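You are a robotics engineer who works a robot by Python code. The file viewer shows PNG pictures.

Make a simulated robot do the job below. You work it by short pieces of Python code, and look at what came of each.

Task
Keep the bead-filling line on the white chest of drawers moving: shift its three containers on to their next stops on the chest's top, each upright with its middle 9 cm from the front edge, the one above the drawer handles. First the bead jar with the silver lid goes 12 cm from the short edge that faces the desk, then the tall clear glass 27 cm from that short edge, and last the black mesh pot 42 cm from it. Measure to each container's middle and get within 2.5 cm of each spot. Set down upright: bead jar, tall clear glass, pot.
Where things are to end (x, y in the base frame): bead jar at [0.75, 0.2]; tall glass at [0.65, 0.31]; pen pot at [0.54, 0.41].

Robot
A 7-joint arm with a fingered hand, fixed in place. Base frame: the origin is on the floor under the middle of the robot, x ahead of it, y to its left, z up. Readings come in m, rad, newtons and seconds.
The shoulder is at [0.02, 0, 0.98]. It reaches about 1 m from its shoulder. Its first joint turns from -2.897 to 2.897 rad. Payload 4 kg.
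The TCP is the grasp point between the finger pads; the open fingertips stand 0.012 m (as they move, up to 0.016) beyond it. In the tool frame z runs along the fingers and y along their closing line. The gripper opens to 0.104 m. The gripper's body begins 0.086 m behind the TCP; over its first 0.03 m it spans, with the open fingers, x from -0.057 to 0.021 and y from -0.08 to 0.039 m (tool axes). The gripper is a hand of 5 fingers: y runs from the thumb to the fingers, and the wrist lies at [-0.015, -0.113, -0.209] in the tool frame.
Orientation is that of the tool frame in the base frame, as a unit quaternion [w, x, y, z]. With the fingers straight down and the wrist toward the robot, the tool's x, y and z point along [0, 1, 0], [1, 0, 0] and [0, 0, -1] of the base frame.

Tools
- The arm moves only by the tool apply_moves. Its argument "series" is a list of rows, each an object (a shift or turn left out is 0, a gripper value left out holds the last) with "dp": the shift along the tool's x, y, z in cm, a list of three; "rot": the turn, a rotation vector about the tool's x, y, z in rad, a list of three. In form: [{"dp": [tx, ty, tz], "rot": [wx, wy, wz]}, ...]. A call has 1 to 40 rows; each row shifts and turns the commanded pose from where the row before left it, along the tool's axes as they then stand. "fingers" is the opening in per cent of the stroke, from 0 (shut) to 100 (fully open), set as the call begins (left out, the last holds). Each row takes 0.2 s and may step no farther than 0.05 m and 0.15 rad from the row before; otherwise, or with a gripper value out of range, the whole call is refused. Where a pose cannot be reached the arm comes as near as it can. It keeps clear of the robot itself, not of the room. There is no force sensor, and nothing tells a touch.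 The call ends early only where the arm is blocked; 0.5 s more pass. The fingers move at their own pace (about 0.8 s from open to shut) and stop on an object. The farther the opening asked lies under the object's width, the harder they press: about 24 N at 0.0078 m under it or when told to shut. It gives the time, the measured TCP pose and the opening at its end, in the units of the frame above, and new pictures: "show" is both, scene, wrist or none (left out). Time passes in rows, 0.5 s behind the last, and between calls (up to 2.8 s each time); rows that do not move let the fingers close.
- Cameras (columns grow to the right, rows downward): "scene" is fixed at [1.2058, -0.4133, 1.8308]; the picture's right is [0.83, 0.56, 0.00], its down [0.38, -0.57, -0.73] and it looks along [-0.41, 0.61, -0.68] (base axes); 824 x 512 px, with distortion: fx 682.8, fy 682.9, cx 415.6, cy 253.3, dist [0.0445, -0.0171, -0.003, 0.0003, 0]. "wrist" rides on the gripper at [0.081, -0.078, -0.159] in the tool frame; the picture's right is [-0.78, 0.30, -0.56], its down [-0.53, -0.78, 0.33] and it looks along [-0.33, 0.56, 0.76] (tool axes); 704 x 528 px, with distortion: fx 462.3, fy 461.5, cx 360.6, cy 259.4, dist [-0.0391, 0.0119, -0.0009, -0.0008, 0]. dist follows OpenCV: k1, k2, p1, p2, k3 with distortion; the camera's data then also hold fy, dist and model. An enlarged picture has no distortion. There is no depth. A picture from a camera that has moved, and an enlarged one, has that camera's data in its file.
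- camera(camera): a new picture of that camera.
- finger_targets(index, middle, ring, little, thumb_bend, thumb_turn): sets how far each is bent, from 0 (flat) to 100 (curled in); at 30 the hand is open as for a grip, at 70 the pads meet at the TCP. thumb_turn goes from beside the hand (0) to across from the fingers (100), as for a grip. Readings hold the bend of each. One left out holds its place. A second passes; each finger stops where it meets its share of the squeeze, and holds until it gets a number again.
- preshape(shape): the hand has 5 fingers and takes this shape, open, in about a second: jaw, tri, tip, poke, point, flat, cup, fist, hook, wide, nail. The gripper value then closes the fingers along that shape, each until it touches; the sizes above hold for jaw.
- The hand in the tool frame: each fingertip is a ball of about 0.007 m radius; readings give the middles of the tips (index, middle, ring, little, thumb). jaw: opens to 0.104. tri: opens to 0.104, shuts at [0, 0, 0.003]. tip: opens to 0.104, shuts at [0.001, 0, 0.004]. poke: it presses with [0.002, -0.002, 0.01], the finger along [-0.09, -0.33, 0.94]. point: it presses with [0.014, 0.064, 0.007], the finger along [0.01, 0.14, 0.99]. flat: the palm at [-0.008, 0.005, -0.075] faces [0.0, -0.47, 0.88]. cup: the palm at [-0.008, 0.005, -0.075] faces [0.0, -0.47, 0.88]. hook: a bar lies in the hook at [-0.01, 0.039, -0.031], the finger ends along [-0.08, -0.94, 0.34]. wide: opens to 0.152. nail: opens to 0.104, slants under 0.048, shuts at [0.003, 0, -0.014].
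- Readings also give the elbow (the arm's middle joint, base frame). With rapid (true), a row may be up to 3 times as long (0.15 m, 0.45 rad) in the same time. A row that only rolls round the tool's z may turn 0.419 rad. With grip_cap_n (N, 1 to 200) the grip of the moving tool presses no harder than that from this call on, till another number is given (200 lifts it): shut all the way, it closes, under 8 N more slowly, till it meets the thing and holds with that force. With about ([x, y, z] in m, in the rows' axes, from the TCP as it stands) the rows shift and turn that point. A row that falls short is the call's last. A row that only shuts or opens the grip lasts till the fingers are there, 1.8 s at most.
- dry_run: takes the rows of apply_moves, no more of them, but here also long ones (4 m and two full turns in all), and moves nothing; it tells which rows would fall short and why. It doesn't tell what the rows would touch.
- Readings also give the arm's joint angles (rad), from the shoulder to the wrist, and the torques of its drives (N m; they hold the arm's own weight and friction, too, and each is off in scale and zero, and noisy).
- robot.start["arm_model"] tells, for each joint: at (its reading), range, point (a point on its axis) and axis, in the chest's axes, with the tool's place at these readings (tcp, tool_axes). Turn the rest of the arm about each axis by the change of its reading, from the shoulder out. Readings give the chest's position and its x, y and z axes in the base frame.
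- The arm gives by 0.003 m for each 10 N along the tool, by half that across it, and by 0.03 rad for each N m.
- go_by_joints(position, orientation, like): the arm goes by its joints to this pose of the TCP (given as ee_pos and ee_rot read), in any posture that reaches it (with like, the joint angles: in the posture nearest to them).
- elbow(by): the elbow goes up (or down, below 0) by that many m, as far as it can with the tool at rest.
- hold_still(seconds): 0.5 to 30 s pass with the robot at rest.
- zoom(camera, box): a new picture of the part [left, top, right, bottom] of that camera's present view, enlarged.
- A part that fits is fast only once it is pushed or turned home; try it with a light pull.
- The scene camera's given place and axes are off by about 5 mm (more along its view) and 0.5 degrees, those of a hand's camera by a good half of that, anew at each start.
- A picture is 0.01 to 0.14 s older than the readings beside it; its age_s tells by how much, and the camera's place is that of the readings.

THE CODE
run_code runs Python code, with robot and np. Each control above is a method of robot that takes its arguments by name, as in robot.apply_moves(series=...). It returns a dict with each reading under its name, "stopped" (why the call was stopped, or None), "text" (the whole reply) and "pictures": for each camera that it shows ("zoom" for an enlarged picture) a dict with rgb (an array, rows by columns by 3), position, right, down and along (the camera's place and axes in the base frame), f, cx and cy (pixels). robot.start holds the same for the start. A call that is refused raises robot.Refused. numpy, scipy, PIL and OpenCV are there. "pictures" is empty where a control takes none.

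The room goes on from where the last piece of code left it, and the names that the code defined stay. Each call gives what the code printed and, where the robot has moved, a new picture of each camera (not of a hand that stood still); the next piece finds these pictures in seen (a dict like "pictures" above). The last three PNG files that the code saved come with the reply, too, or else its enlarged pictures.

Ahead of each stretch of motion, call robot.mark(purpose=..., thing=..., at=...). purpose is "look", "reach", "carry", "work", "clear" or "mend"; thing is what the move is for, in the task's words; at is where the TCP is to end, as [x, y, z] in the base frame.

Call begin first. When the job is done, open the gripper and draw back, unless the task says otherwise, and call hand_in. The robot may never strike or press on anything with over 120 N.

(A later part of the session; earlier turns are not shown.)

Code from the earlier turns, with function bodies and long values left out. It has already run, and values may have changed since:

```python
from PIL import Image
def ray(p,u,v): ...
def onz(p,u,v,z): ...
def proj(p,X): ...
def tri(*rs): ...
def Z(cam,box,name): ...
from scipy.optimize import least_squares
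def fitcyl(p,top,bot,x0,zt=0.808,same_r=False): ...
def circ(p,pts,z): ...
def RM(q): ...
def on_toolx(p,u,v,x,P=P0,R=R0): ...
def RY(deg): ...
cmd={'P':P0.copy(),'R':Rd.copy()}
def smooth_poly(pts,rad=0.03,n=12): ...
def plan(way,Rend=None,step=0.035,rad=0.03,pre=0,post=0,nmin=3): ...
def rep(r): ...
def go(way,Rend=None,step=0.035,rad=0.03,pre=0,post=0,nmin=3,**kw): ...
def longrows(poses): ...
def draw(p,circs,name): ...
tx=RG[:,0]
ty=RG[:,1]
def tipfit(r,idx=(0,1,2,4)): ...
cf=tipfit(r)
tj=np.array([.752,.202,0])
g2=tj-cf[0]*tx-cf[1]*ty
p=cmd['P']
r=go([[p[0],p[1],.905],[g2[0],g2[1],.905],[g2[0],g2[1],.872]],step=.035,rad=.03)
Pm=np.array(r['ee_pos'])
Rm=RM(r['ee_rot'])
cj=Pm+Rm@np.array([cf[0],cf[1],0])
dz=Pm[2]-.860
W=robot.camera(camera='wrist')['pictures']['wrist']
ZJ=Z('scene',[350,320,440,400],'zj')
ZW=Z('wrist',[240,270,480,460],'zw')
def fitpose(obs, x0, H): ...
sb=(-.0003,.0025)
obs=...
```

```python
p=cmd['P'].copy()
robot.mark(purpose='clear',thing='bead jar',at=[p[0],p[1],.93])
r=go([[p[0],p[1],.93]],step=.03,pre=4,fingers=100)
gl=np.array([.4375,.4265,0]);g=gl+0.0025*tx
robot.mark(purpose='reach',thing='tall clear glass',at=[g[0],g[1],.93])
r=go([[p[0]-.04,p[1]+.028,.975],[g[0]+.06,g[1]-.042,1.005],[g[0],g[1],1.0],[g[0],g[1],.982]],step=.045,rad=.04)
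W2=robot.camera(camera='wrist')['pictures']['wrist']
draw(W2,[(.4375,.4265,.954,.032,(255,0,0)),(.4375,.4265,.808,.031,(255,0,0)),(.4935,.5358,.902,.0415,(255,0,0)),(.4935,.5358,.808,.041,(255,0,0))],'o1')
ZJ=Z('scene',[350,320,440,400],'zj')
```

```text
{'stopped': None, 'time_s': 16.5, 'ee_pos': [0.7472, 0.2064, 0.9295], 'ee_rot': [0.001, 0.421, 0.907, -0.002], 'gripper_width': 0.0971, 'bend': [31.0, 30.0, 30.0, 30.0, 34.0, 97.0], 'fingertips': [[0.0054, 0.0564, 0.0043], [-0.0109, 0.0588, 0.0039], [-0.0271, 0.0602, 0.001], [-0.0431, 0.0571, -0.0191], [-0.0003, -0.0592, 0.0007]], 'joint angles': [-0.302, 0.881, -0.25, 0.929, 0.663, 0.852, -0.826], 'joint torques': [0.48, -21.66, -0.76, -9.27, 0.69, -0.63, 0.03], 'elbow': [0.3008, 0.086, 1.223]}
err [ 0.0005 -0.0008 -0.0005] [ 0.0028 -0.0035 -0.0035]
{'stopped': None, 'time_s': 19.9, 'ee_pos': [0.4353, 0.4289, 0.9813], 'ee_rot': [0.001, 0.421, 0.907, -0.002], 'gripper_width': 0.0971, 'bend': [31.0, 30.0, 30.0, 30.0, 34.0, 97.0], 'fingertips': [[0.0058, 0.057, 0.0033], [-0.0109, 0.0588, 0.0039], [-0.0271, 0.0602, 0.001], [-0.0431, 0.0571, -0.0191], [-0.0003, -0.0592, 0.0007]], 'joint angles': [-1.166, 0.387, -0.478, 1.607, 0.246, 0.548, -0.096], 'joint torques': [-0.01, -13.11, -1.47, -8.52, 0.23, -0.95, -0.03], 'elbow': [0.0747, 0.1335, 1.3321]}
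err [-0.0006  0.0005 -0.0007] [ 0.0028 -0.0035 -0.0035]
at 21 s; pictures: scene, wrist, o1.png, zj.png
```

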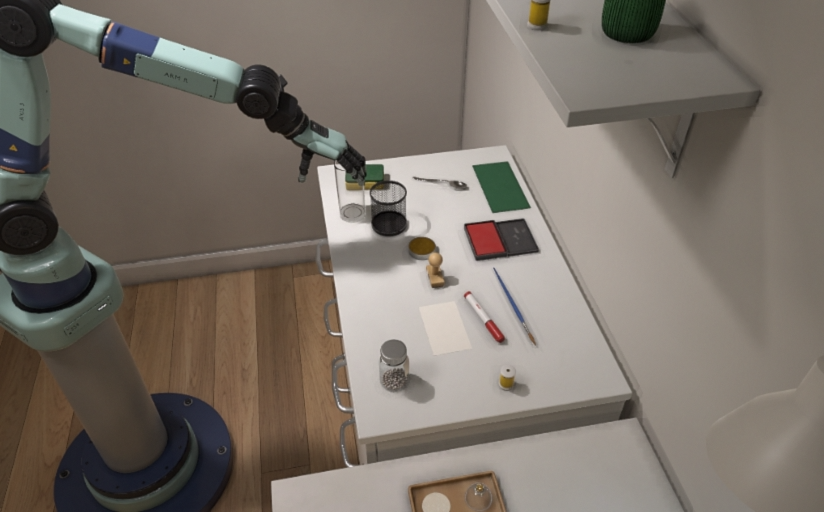

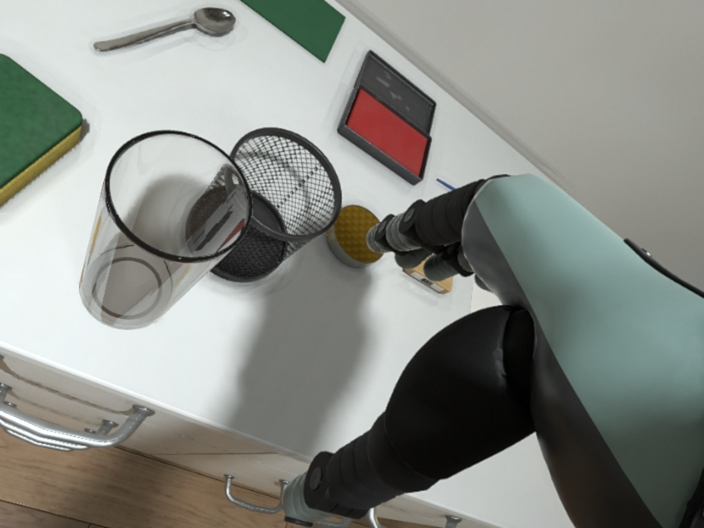

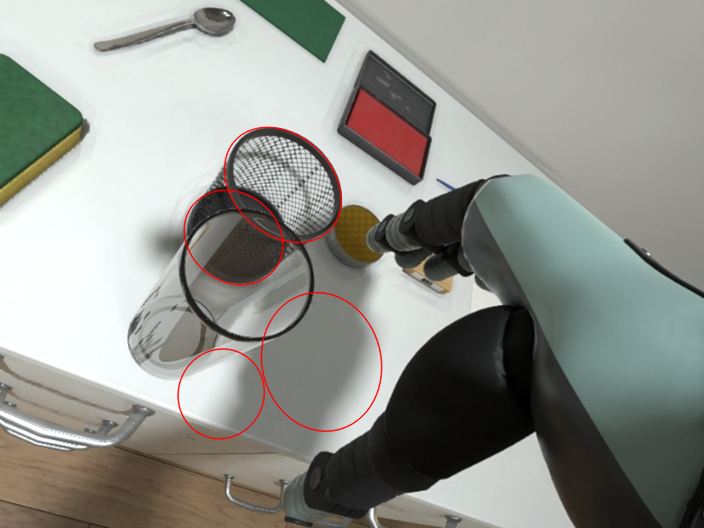

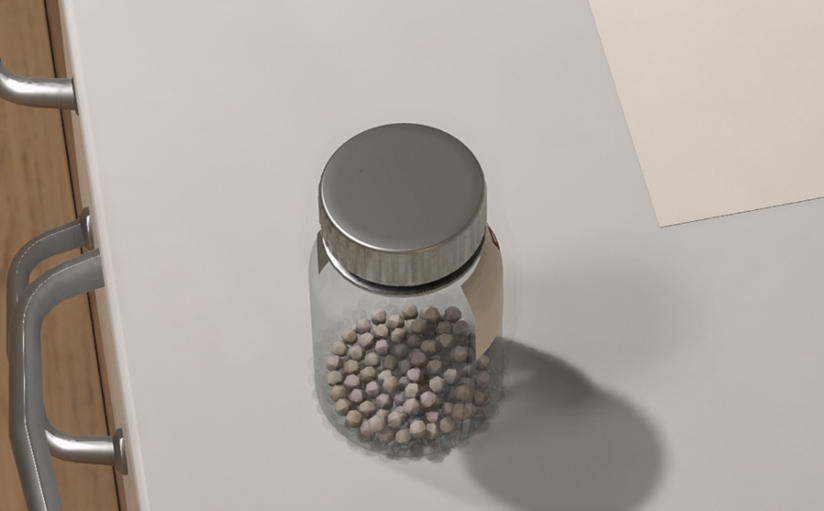

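```python
Wprev=seen['wrist'];Sprev=seen['scene']
a=robot.camera(camera='wrist');W3=a['pictures']['wrist'];print(a.get('time_s'))
Image.fromarray(W3['rgb']).save('w3.png')
ZG=Z('scene',[300,140,430,260],'zg')
print(np.abs(W3['rgb'].astype(int)-Wprev['rgb']).mean())
```

```text
None
8.440849367252065
at 23 s; pictures: w3.png, zg.png
```

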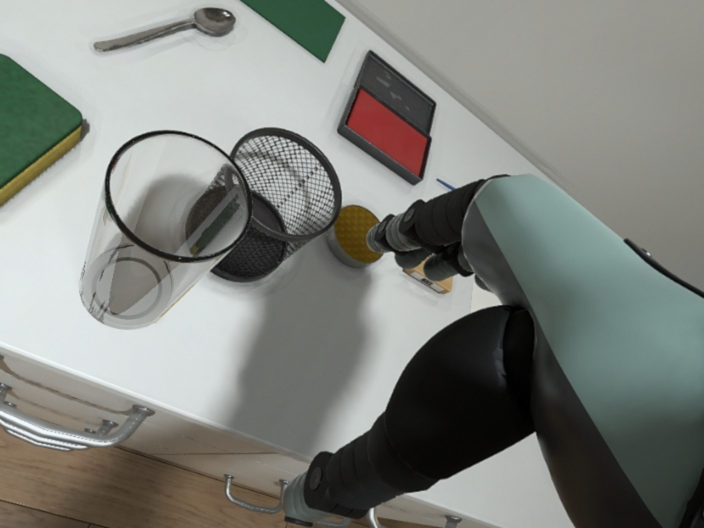

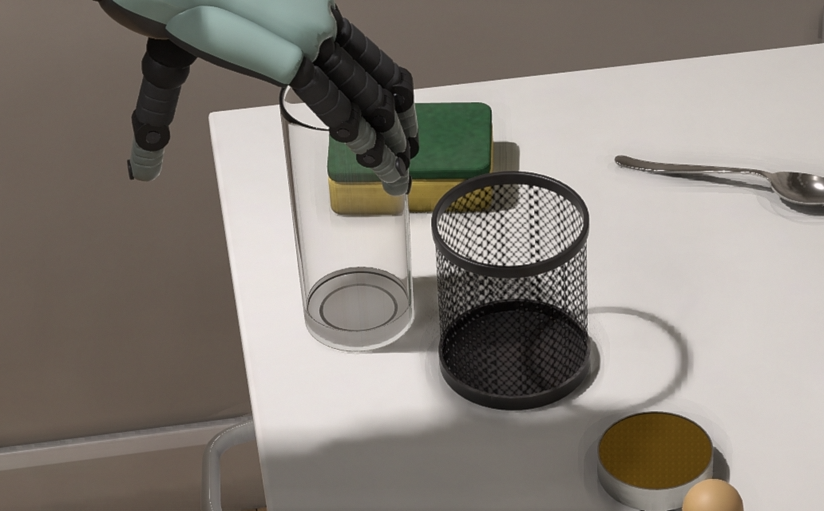

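```python
W4=robot.camera(camera='wrist')['pictures']['wrist']
ZW=Z('wrist',[60,110,360,340],'zw')
ZG2=Z('scene',[320,150,420,240],'zg')
Image.fromarray(W4['rgb']).save('w4.png')
```

```text
at 26 s; pictures: zw.png, zg.png, w4.png
```

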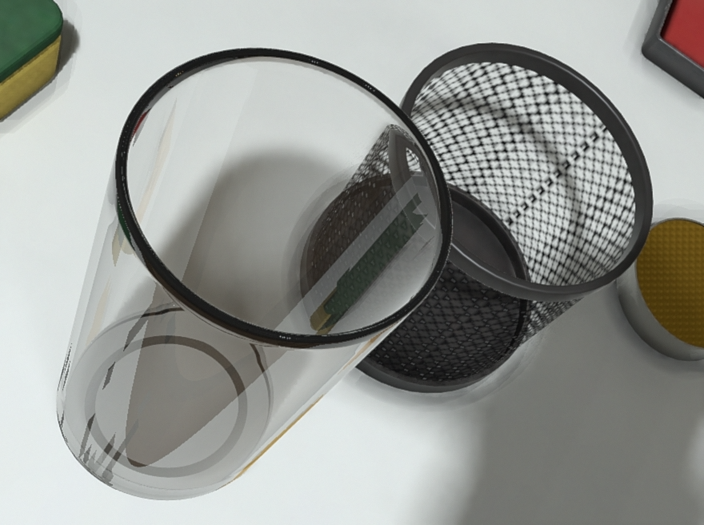

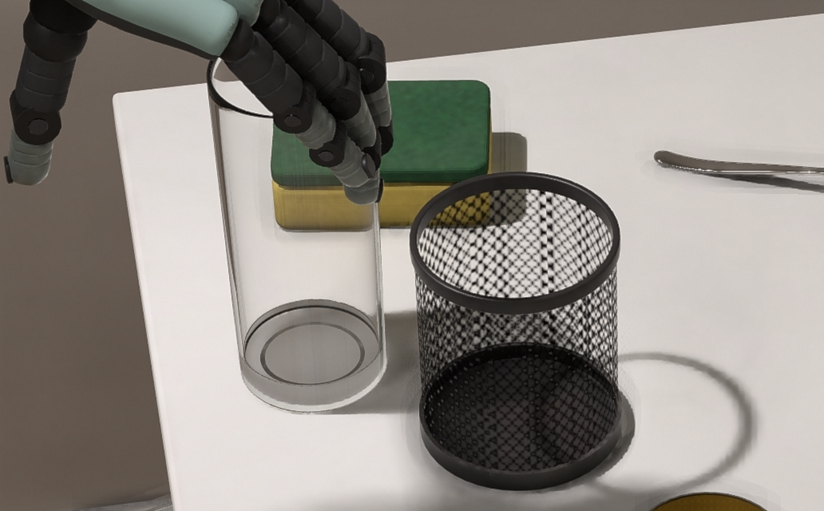

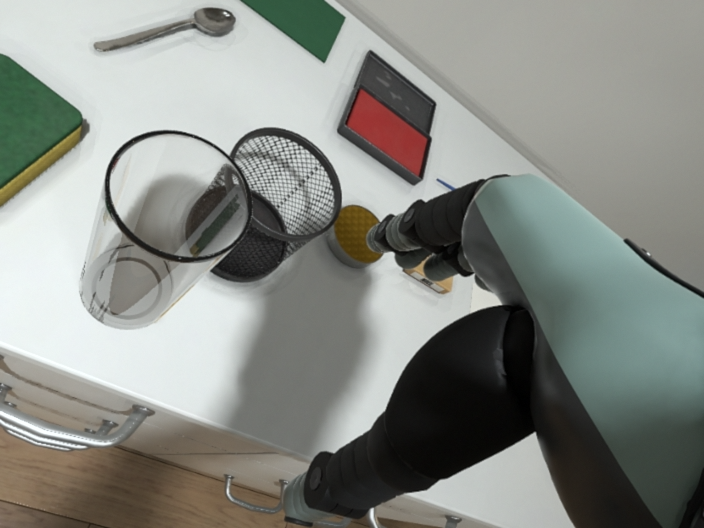

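```python
gt=[(115,175),(135,108),(185,62),(255,47),(330,62),(400,110),(443,170),(453,225),(435,288),(385,332),(315,348),(240,333),(170,288),(128,230)]
gb=[(57,410),(72,455),(110,488),(160,500),(215,492)]
print('wrist',fitcyl(ZW,gt,gb,[.41,.51,.954,.032,.03]),circ(ZW,gt,.954))
print('scene base',circ(ZG2,[(241,372),(262,400),(312,413),(365,396),(386,362)],.808))
pt=[(402,105),(430,62),(490,42),(560,62),(625,120),(652,200),(635,262),(590,293),(545,300),(490,287)]
print('pot',circ(ZW,pt,.902))
print('jar',circ(ZJ,[(319,190),(340,144),(403,123),(465,143),(487,188),(463,232),(403,252),(343,234)],.898))
print(np.abs(W4['rgb'].astype(int)-W3['rgb']).mean())
```

```text
wrist (array([0.4039, 0.518 , 0.954 , 0.0318, 0.0295]), np.float64(0.00038882826475862553)) [0.4039 0.5181 0.0318]
scene base [0.4009 0.5224 0.0296]
pot [0.4948 0.5356 0.0412]
jar [0.7544 0.1903 0.0227]
7.7948546186294765
at 26 s; pictures: none, as the robot has not moved
```

```python
gl=np.array([.4035,.5183,0]);g=gl+0.002*tx
robot.mark(purpose='reach',thing='tall clear glass',at=[g[0],g[1],.928])
p=cmd['P']
r=go([[(p[0]+g[0])/2,(p[1]+g[1])/2,.99],[g[0],g[1],.982]],step=.03,rad=.05)
W2=robot.camera(camera='wrist')['pictures']['wrist']
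draw(W2,[(gl[0],gl[1],.954,.032,(255,0,0)),(gl[0],gl[1],.808,.0297,(255,0,0)),(.4945,.5356,.902,.0415,(255,0,0)),(.4945,.5356,.808,.041,(255,0,0))],'o1')
```

```text
{'stopped': None, 'time_s': 27.1, 'ee_pos': [0.4024, 0.52, 0.9823], 'ee_rot': [0.001, 0.422, 0.907, -0.001], 'gripper_width': 0.0971, 'bend': [31.0, 30.0, 30.0, 30.0, 34.0, 97.0], 'fingertips': [[0.0058, 0.057, 0.0033], [-0.0109, 0.0588, 0.0039], [-0.0271, 0.0602, 0.001], [-0.0431, 0.0571, -0.0191], [-0.0003, -0.0592, 0.0007]], 'joint angles': [-1.311, 0.52, -0.508, 1.436, 0.173, 0.613, 0.129], 'joint torques': [-0.7, -15.67, -2.56, -8.68, 0.0, -0.96, 0.05], 'elbow': [0.0689, 0.1837, 1.3121]}
err [0.0002 0.0002 0.0003] [ 0.001  -0.0027 -0.0017]
at 27 s; pictures: scene, wrist, o1.png
```

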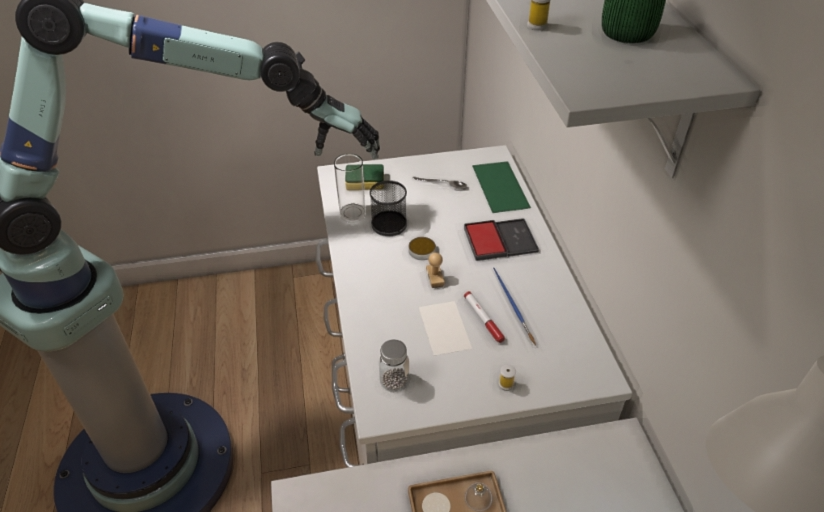

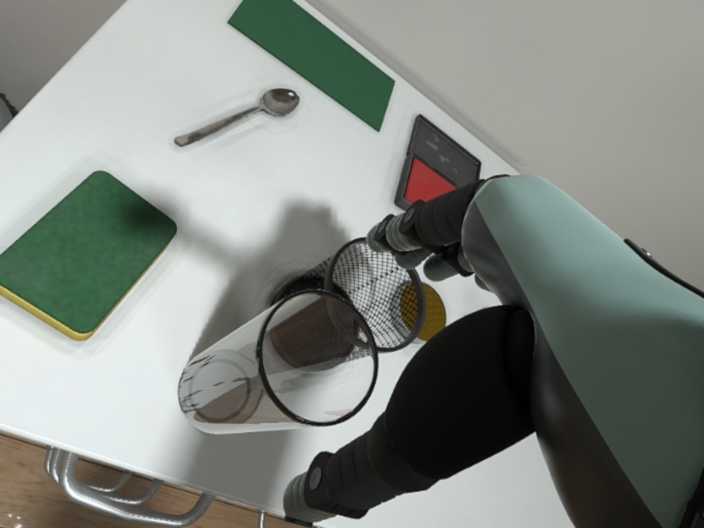

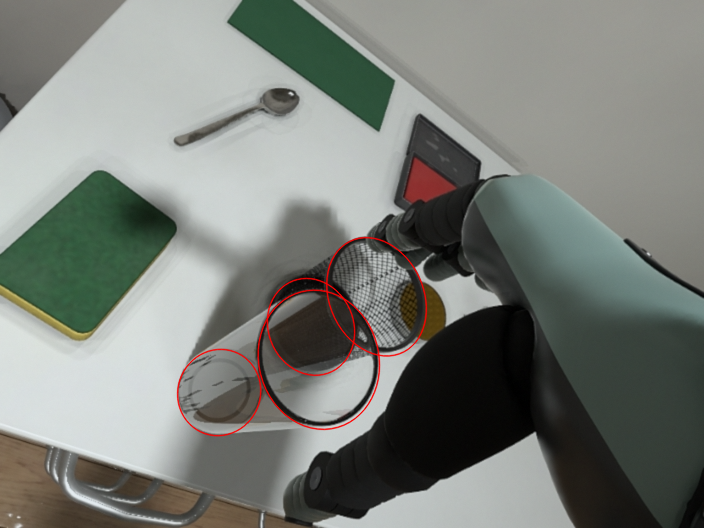

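```python
r=go([[g[0],g[1],.928]],step=.022)
r=robot.apply_moves(series=[{'dp':[0,0,0]}],fingers=0,grip_cap_n=20);rep(r)
print(tipfit(r),tipfit(r,(0,1,4)))
ZH=Z('scene',[290,120,430,250],'zh')
ZW=Z('wrist',[180,200,540,500],'zw')
```

```text
{'stopped': None, 'time_s': 30.6, 'ee_pos': [0.4027, 0.5196, 0.9272], 'ee_rot': [0.001, 0.421, 0.907, -0.001], 'gripper_width': 0.0971, 'bend': [31.0, 30.0, 30.0, 30.0, 34.0, 97.0], 'fingertips': [[0.0058, 0.057, 0.0033], [-0.0109, 0.0588, 0.0039], [-0.0271, 0.0602, 0.001], [-0.0431, 0.0571, -0.0191], [-0.0003, -0.0592, 0.0007]], 'joint angles': [-1.292, 0.574, -0.473, 1.504, 0.192, 0.489, 0.124], 'joint torques': [-0.06, -16.24, -2.01, -8.59, 0.15, -0.96, -0.02], 'elbow': [0.0757, 0.1957, 1.2996]}
err [ 0.0005 -0.0002 -0.0008] [ 0.001  -0.0027 -0.0035]
{'stopped': None, 'time_s': 33.1, 'ee_pos': [0.4025, 0.5196, 0.9271], 'ee_rot': [0.001, 0.421, 0.907, -0.002], 'gripper_width': 0.0612, 'bend': [40.0, 45.0, 45.0, 45.0, 54.0, 100.0], 'fingertips': [[0.0059, 0.0433, 0.0057], [-0.0106, 0.0399, 0.0039], [-0.0278, 0.0392, -0.0005], [-0.0417, 0.0419, -0.0122], [0.0009, -0.0301, 0.0035]], 'joint angles': [-1.292, 0.574, -0.473, 1.503, 0.192, 0.49, 0.124], 'joint torques': [-0.33, -16.6, -2.42, -8.54, -0.01, -1.01, 0.11], 'elbow': [0.0757, 0.1957, 1.2996]}
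err [ 0.0003 -0.0002 -0.0009] [ 0.0028 -0.0035 -0.0035]
[-0.0068  0.0062  0.0373] [0.0049 0.0065 0.0368]
at 33 s; pictures: scene, wrist, zh.png, zw.png
```

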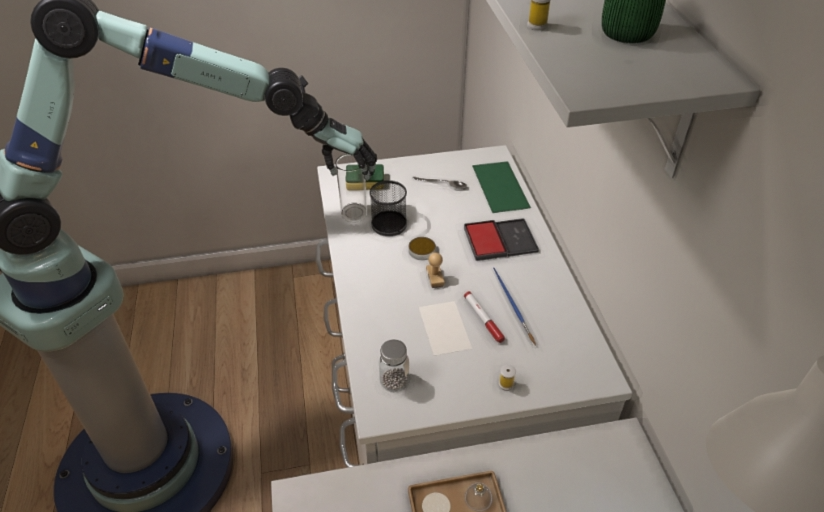

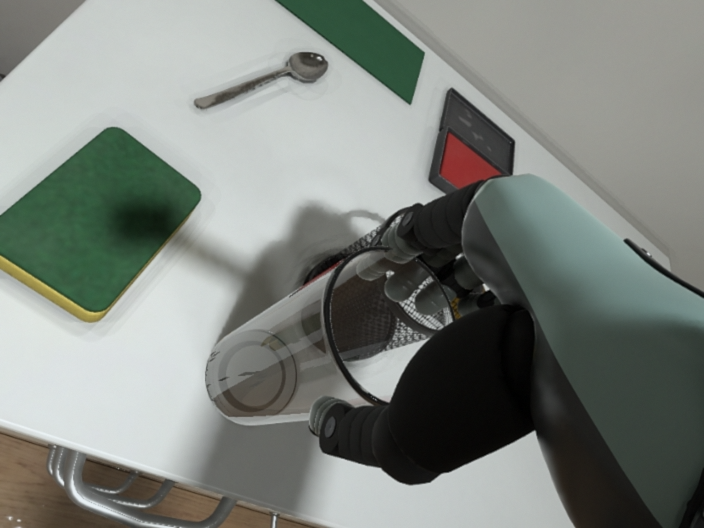

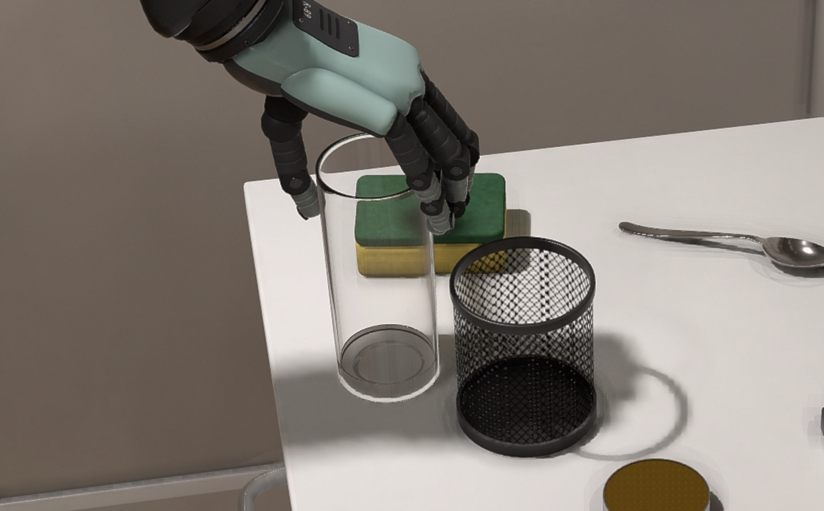

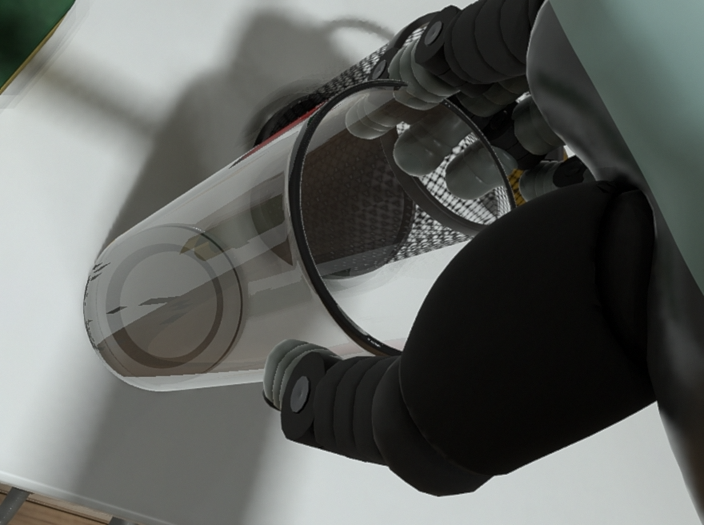

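```python
Pm=np.array(r['ee_pos']);Rm=RM(r['ee_rot'])
gt=[(289,190),(297,135),(325,95),(365,80),(297,250),(325,305),(365,347),(490,145),(512,195)]
gb=[(83,310),(92,268),(92,352),(120,380)]
sb=(-.0015,.004)
obs=[(ZW,gt,.146,.0318,(0,0)),(ZW,gb,0,.0296,(0,0)),
 (ZH,[(316,167),(328,147),(355,134),(328,190),(362,199),(400,193)],.146,.0318,sb),
 (ZH,[(337,370),(352,392),(388,402),(422,391),(439,365)],0,.0296,sb)]
q,e_=fitpose(obs,[.404,.52,.808,0,0],.146);print(q,e_)
ax=np.array([q[3],q[4],1]);print('in tool',Rm.T@(q[:3]+ax*.115-Pm))
c=circ(ZW,gt,.954);print(c,Rm.T@(np.r_[c[:2],.954]-Pm))
print(circ(ZH,obs[2][1],.954),circ(ZH,obs[3][1],.808))
print(robot.camera(camera='scene').keys())
```

```text
[ 0.405   0.5204  0.8091 -0.0059  0.0057] 0.0008690314446939962
in tool [-0.0001  0.0024  0.003 ]
[0.4049 0.5213 0.0318] [-0.0004  0.0029 -0.0269]
[0.4015 0.5265 0.0316] [0.4021 0.5259 0.03  ]
dict_keys(['stopped', 'text', 'taken', 'pictures'])
at 33 s; pictures: none, as the robot has not moved
```

```python
tg=np.array([.647,.308,0]);g2=tg-0.004*ty
robot.mark(purpose='carry',thing='tall clear glass',at=[g2[0],g2[1],.928])
p=cmd['P'].copy()
r=go([[p[0],p[1],.945],[p[0],p[1]-.012,.958]],step=.014,rad=.012)
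ZH=Z('scene',[290,120,430,250],'zh')
ZW=Z('wrist',[180,200,540,500],'zw')
```

```text
{'stopped': None, 'time_s': 34.6, 'ee_pos': [0.4026, 0.5081, 0.9575], 'ee_rot': [0.0, 0.421, 0.907, -0.001], 'gripper_width': 0.0611, 'bend': [39.0, 45.0, 45.0, 45.0, 55.0, 100.0], 'fingertips': [[0.0055, 0.0449, 0.0064], [-0.0106, 0.0399, 0.0039], [-0.0278, 0.0392, -0.0005], [-0.0417, 0.0419, -0.0122], [0.0009, -0.0301, 0.0035]], 'joint angles': [-1.309, 0.522, -0.51, 1.503, 0.199, 0.545, 0.099], 'joint torques': [-0.8, -16.92, -2.8, -9.52, 0.08, -1.16, 0.04], 'elbow': [0.0673, 0.1845, 1.3093]}
err [ 0.0004  0.0003 -0.0005] [ 0.0018 -0.0008 -0.0035]
at 35 s; pictures: scene, wrist, zh.png, zw.png
```

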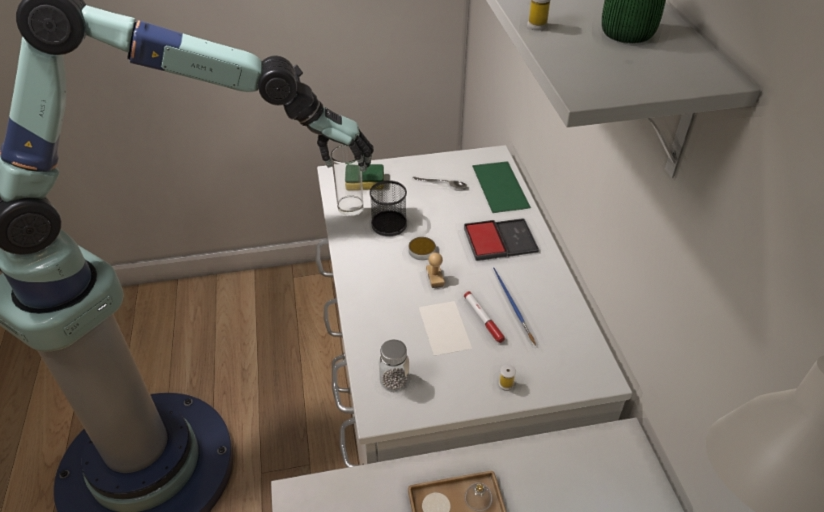

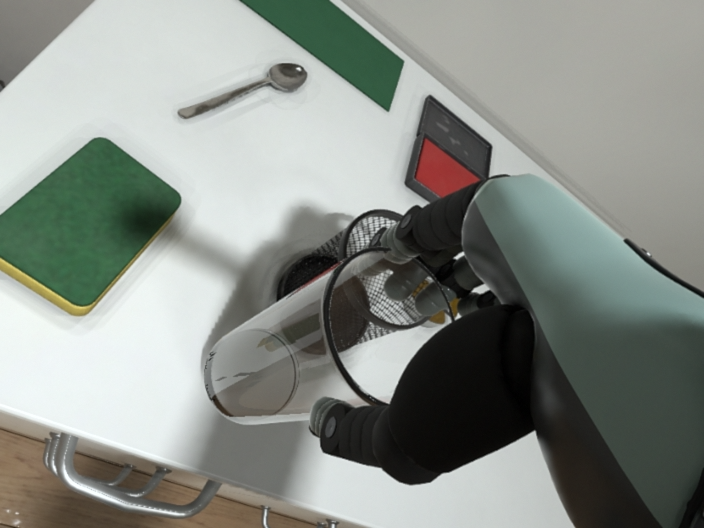

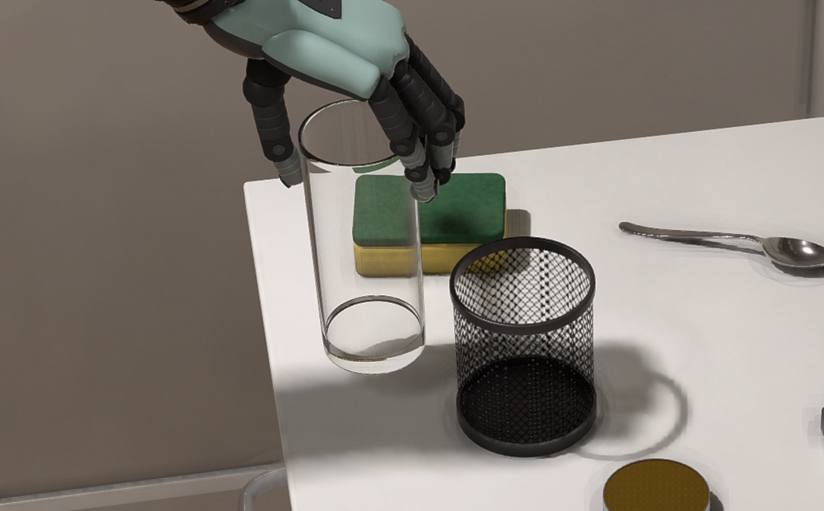

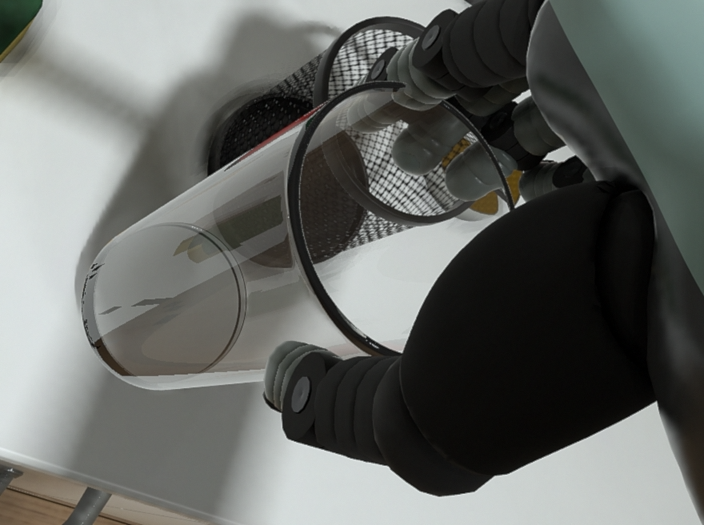

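```python
r=go([[.43,.44,.958],[g2[0],g2[1],.958],[g2[0],g2[1],.934]],step=.03,rad=.035)
print(r['gripper_width'])
if r['stopped'] is None and r['gripper_width']>.056:
    r=go([[g2[0],g2[1],.9272]],step=.005,nmin=2)
ZH=Z('scene',[310,210,440,350],'zh')
ZW=Z('wrist',[180,200,540,500],'zw')
```

```text
{'stopped': None, 'time_s': 38.4, 'ee_pos': [0.6445, 0.3079, 0.9334], 'ee_rot': [0.0, 0.421, 0.907, -0.001], 'gripper_width': 0.0601, 'bend': [41.0, 44.0, 45.0, 45.0, 55.0, 100.0], 'fingertips': [[0.0056, 0.0433, 0.0058], [-0.0104, 0.0411, 0.0039], [-0.0278, 0.0392, -0.0005], [-0.0417, 0.0419, -0.0122], [0.0006, -0.0288, 0.0034]], 'joint angles': [-0.51, 0.677, -0.202, 1.267, 0.531, 0.644, -0.648], 'joint torques': [-0.97, -20.61, -0.79, -9.53, 0.55, -1.09, 0.07], 'elbow': [0.2259, 0.1171, 1.2748]}
err [ 0.0006  0.0025 -0.0006] [ 0.0018 -0.0008 -0.0035]
0.0601
{'stopped': None, 'time_s': 39.1, 'ee_pos': [0.6433, 0.3071, 0.9294], 'ee_rot': [0.002, 0.421, 0.907, -0.001], 'gripper_width': 0.0601, 'bend': [41.0, 44.0, 45.0, 45.0, 55.0, 100.0], 'fingertips': [[0.0056, 0.0433, 0.0058], [-0.0104, 0.0411, 0.0039], [-0.0278, 0.0392, -0.0005], [-0.0417, 0.0419, -0.0122], [0.0006, -0.0288, 0.0034]], 'joint angles': [-0.508, 0.681, -0.197, 1.272, 0.532, 0.632, -0.653], 'joint torques': [0.5, -18.94, -0.74, -8.38, 0.47, -0.95, -0.02], 'elbow': [0.2286, 0.1168, 1.2735]}
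err [-0.0006  0.0017  0.0022] [ 0.0001 -0.0045 -0.0035]
at 39 s; pictures: scene, wrist, zh.png, zw.png
```

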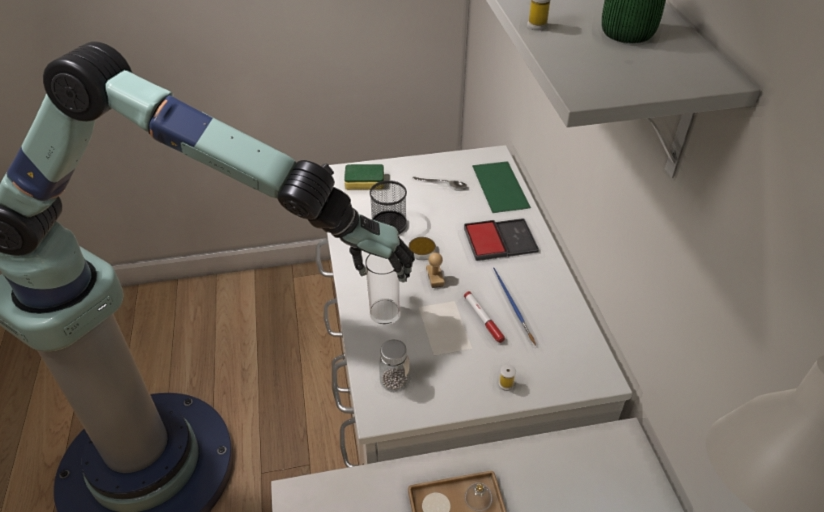

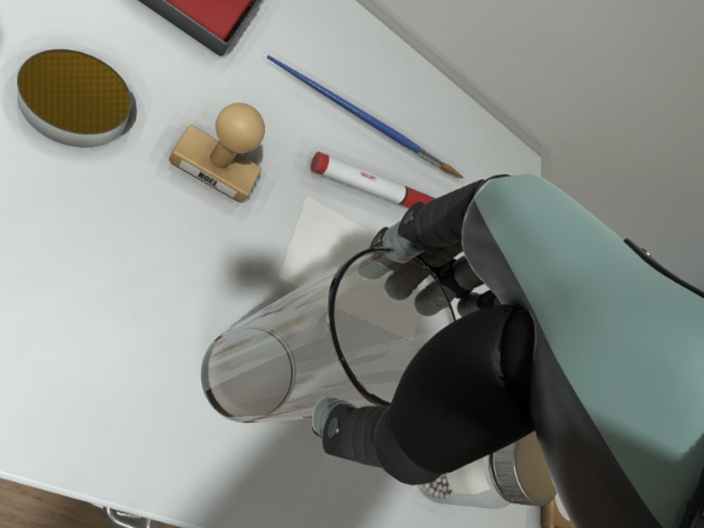

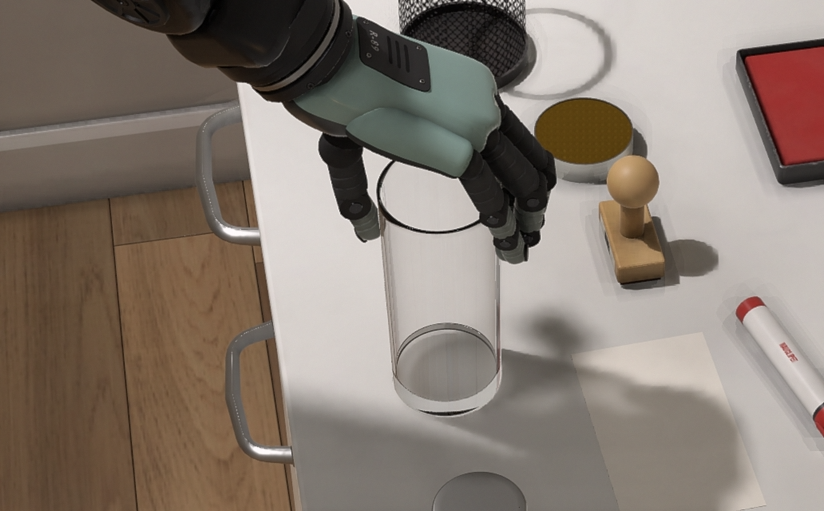

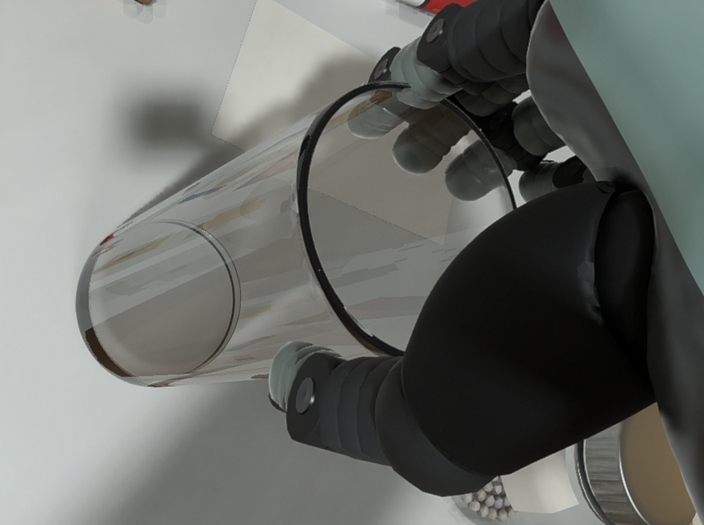

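```python
Pm=np.array(r['ee_pos']);Rm=RM(r['ee_rot'])
gt=[(297,190),(305,140),(335,100),(375,83),(305,255),(332,310),(372,350),(495,150),(515,198)]
gb=[(76,305),(86,262),(86,348),(115,378)]
obs=[(ZW,gt,.146,.0318,(0,0)),(ZW,gb,0,.0296,(0,0)),
 (ZH,[(376,192),(387,164),(392,220),(432,233),(470,226)],.146,.0318,sb),
 (ZH,[(392,380),(408,406),(447,418),(485,405),(502,375)],0,.0296,sb)]
q,e_=fitpose(obs,[.645,.31,.808,0,0],.146);print(q,e_)
print(circ(ZW,gt,.954),circ(ZH,obs[2][1],.954),circ(ZH,obs[3][1],.808))
```

```text
[ 0.6465  0.308   0.811   0.0122 -0.0166] 0.0012417691521320086
[0.6509 0.306  0.0321] [0.6449 0.3116 0.0323] [0.6428 0.3139 0.0302]
at 39 s; pictures: none, as the robot has not moved
```

```python
r=go([[g2[0],g2[1],.925]],step=.005,nmin=1)
robot.mark(purpose='clear',thing='tall clear glass',at=[g2[0],g2[1],.985])
r=go([[g2[0]+.001,g2[1]+.002,.985]],step=.025,pre=4,fingers=100)
pot=np.array([.4945,.5358,0]);g=pot+0.002*tx
robot.mark(purpose='reach',thing='black mesh pot',at=[g[0],g[1],.88])
r=go([[g2[0]-.035,g2[1]+.055,.998],[g[0],g[1],.975],[g[0],g[1],.93]],step=.04,rad=.045)
W2=robot.camera(camera='wrist')['pictures']['wrist']
draw(W2,[(.4945,.5358,.902,.0415,(255,0,0)),(.4945,.5358,.808,.041,(255,0,0))],'o1')
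ZH=Z('scene',[320,230,450,350],'zh')
ZW=Z('wrist',[180,200,540,500],'zw')
```

```text
{'stopped': None, 'time_s': 39.5, 'ee_pos': [0.6434, 0.3075, 0.9289], 'ee_rot': [0.002, 0.421, 0.907, -0.001], 'gripper_width': 0.0603, 'bend': [41.0, 44.0, 45.0, 45.0, 54.0, 100.0], 'fingertips': [[0.0056, 0.0433, 0.0058], [-0.0104, 0.0411, 0.0039], [-0.0278, 0.0392, -0.0005], [-0.0417, 0.0419, -0.0122], [0.0006, -0.0288, 0.0034]], 'joint angles': [-0.508, 0.682, -0.197, 1.272, 0.534, 0.628, -0.653], 'joint torques': [0.4, -16.08, -1.15, -6.76, 0.19, -0.77, -0.1], 'elbow': [0.2286, 0.1168, 1.2735]}
err [-0.0005  0.0021  0.0039] [ 0.0001 -0.0045 -0.0035]
{'stopped': None, 'time_s': 42.4, 'ee_pos': [0.6451, 0.308, 0.9846], 'ee_rot': [0.002, 0.421, 0.907, -0.001], 'gripper_width': 0.0961, 'bend': [31.0, 30.0, 30.0, 33.0, 33.0, 97.0], 'fingertips': [[0.0062, 0.059, 0.0027], [-0.0106, 0.0593, 0.004], [-0.028, 0.0592, 0.0], [-0.0417, 0.0544, -0.0183], [0.0002, -0.0607, 0.002]], 'joint angles': [-0.543, 0.641, -0.26, 1.192, 0.51, 0.754, -0.595], 'joint torques': [-0.33, -18.58, -1.05, -9.18, 0.33, -0.69, 0.01], 'elbow': [0.2178, 0.1166, 1.2858]}
err [ 0.0002  0.0006 -0.0004] [ 0.0001 -0.0045 -0.0035]
{'stopped': None, 'time_s': 45.4, 'ee_pos': [0.492, 0.5376, 0.9296], 'ee_rot': [0.002, 0.421, 0.907, -0.001], 'gripper_width': 0.0961, 'bend': [31.0, 30.0, 30.0, 33.0, 33.0, 97.0], 'fingertips': [[0.0062, 0.059, 0.0027], [-0.0106, 0.0593, 0.004], [-0.028, 0.0592, 0.0], [-0.0417, 0.0544, -0.0183], [0.0002, -0.0607, 0.002]], 'joint angles': [-1.091, 0.731, -0.407, 1.225, 0.295, 0.593, -0.023], 'joint torques': [0.37, -19.19, -1.94, -8.17, 0.17, -0.96, -0.02], 'elbow': [0.1385, 0.2268, 1.2621]}
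err [-0.0012  0.0003 -0.0004] [ 0.0001 -0.0045 -0.0035]
at 47 s; pictures: scene, wrist, o1.png, zh.png, zw.png
```

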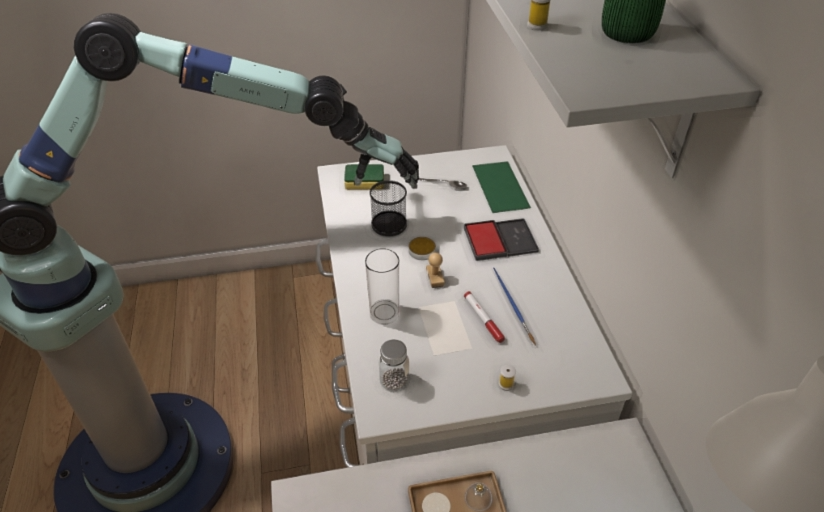

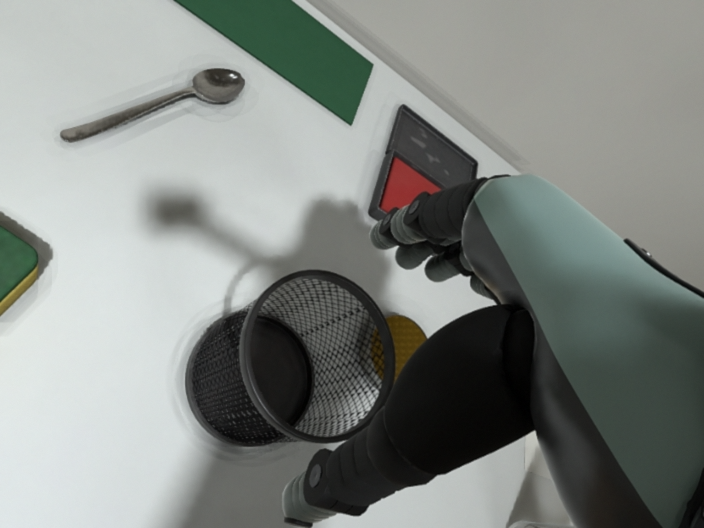

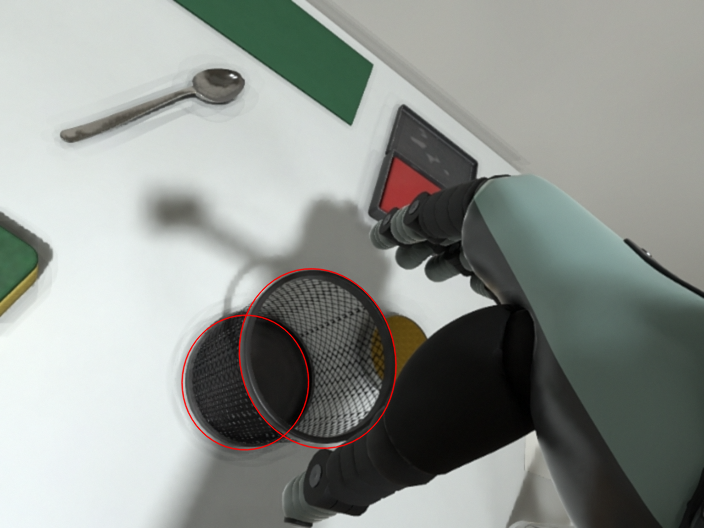

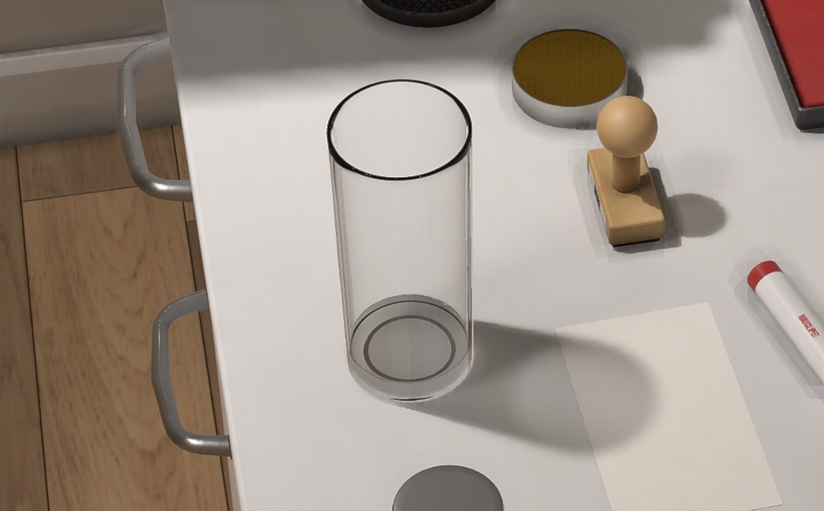

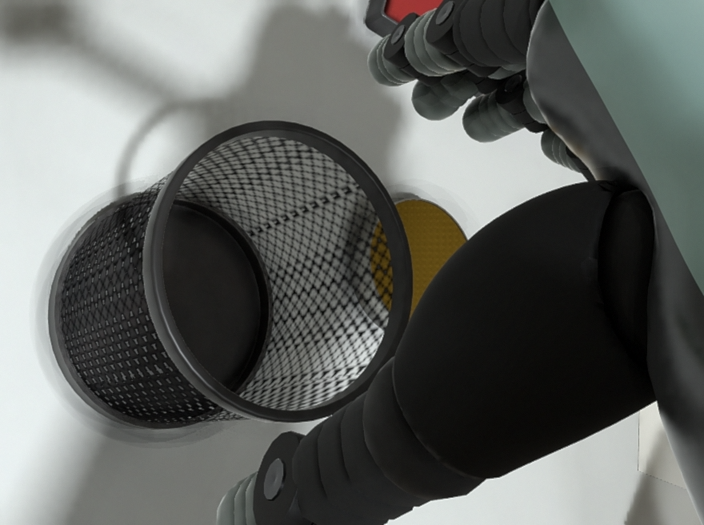

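```python
Pm=np.array(r['ee_pos']);Rm=RM(r['ee_rot'])
print('glass',circ(ZH,[(327,132),(350,95),(400,79),(452,93),(473,128),(452,165),(400,180),(348,165)],.954),circ(ZH,[(347,360),(366,392),(410,405),(455,390),(474,355)],.808))
c=circ(ZW,[(153,270),(172,185),(220,135),(275,120),(345,145),(395,200),(412,280),(385,368),(300,422),(240,405),(185,355)],.902)
print('pot',c,Rm.T@(np.r_[c[:2],.902]-Pm))
print('thumb IP pin',on_toolx(ZW,274,479,.008,Pm,Rm))
print('index DIP pin',on_toolx(ZW,397,35,.014,Pm,Rm),'PIP',on_toolx(ZW,443,15,.015,Pm,Rm))
ZP=Z('scene',[330,120,450,240],'zp')
for t in r['fingertips']:print(proj(ZP,Pm+Rm@np.array(t)))
```

```text
glass [0.6429 0.3143 0.0318] [0.6441 0.3124 0.0298]
pot [0.4964 0.5359 0.0401] [-0.004   0.0023  0.0276]
thumb IP pin [ 0.008  -0.0578 -0.0239]
index DIP pin [ 0.014   0.0452 -0.0221] PIP [ 0.015   0.0391 -0.0432]
[[512.1958 254.846 ]]
[[516.3583 276.644 ]]
[[519.9199 291.1677]]
[[513.2945 279.1307]]
[[278.6789 276.5247]]
at 49 s; pictures: zp.png
```

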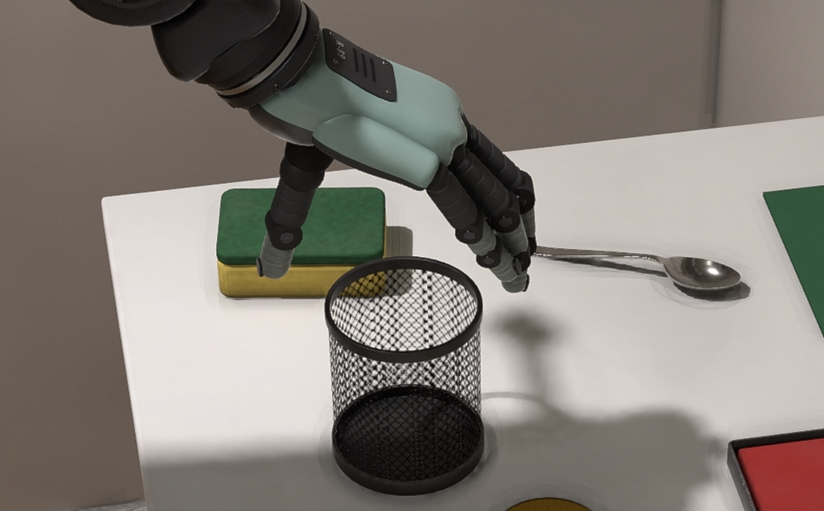

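```python
g=cmd['P']+0.0025*ty-0.001*tx
r=go([[g[0],g[1],.883]],step=.018)
r=robot.apply_moves(series=[{'dp':[0,0,0]}],fingers=0,grip_cap_n=16);rep(r)
ZH=Z('scene',[330,130,450,250],'zh')
ZW=Z('wrist',[180,200,540,500],'zw')
```

```text
{'stopped': None, 'time_s': 51.9, 'ee_pos': [0.4965, 0.5381, 0.8816], 'ee_rot': [0.001, 0.421, 0.907, -0.001], 'gripper_width': 0.0961, 'bend': [31.0, 30.0, 30.0, 33.0, 33.0, 97.0], 'fingertips': [[0.0062, 0.059, 0.0027], [-0.0106, 0.0593, 0.004], [-0.028, 0.0592, 0.0], [-0.0417, 0.0544, -0.0183], [0.0002, -0.0607, 0.002]], 'joint angles': [-1.07, 0.789, -0.372, 1.257, 0.309, 0.503, -0.038], 'joint torques': [0.32, -19.73, -1.77, -8.78, 0.12, -1.0, 0.02], 'elbow': [0.1495, 0.2361, 1.2509]}
err [ 0.0007 -0.0001 -0.0014] [ 0.001  -0.0027 -0.0035]
{'stopped': None, 'time_s': 53.4, 'ee_pos': [0.4964, 0.5382, 0.8816], 'ee_rot': [0.002, 0.421, 0.907, -0.001], 'gripper_width': 0.0712, 'bend': [41.0, 41.0, 46.0, 46.0, 44.0, 99.0], 'fingertips': [[0.0063, 0.0447, 0.0038], [-0.0107, 0.044, 0.0041], [-0.0274, 0.0391, -0.0008], [-0.0427, 0.0397, -0.0122], [0.0003, -0.0434, 0.0025]], 'joint angles': [-1.07, 0.789, -0.372, 1.257, 0.309, 0.503, -0.038], 'joint torques': [-0.41, -20.09, -2.34, -7.84, 0.09, -0.97, 0.02], 'elbow': [0.1495, 0.2361, 1.2509]}
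err [ 0.0006  0.     -0.0014] [ 0.0001 -0.0045 -0.0035]
at 53 s; pictures: scene, wrist, zh.png, zw.png
```

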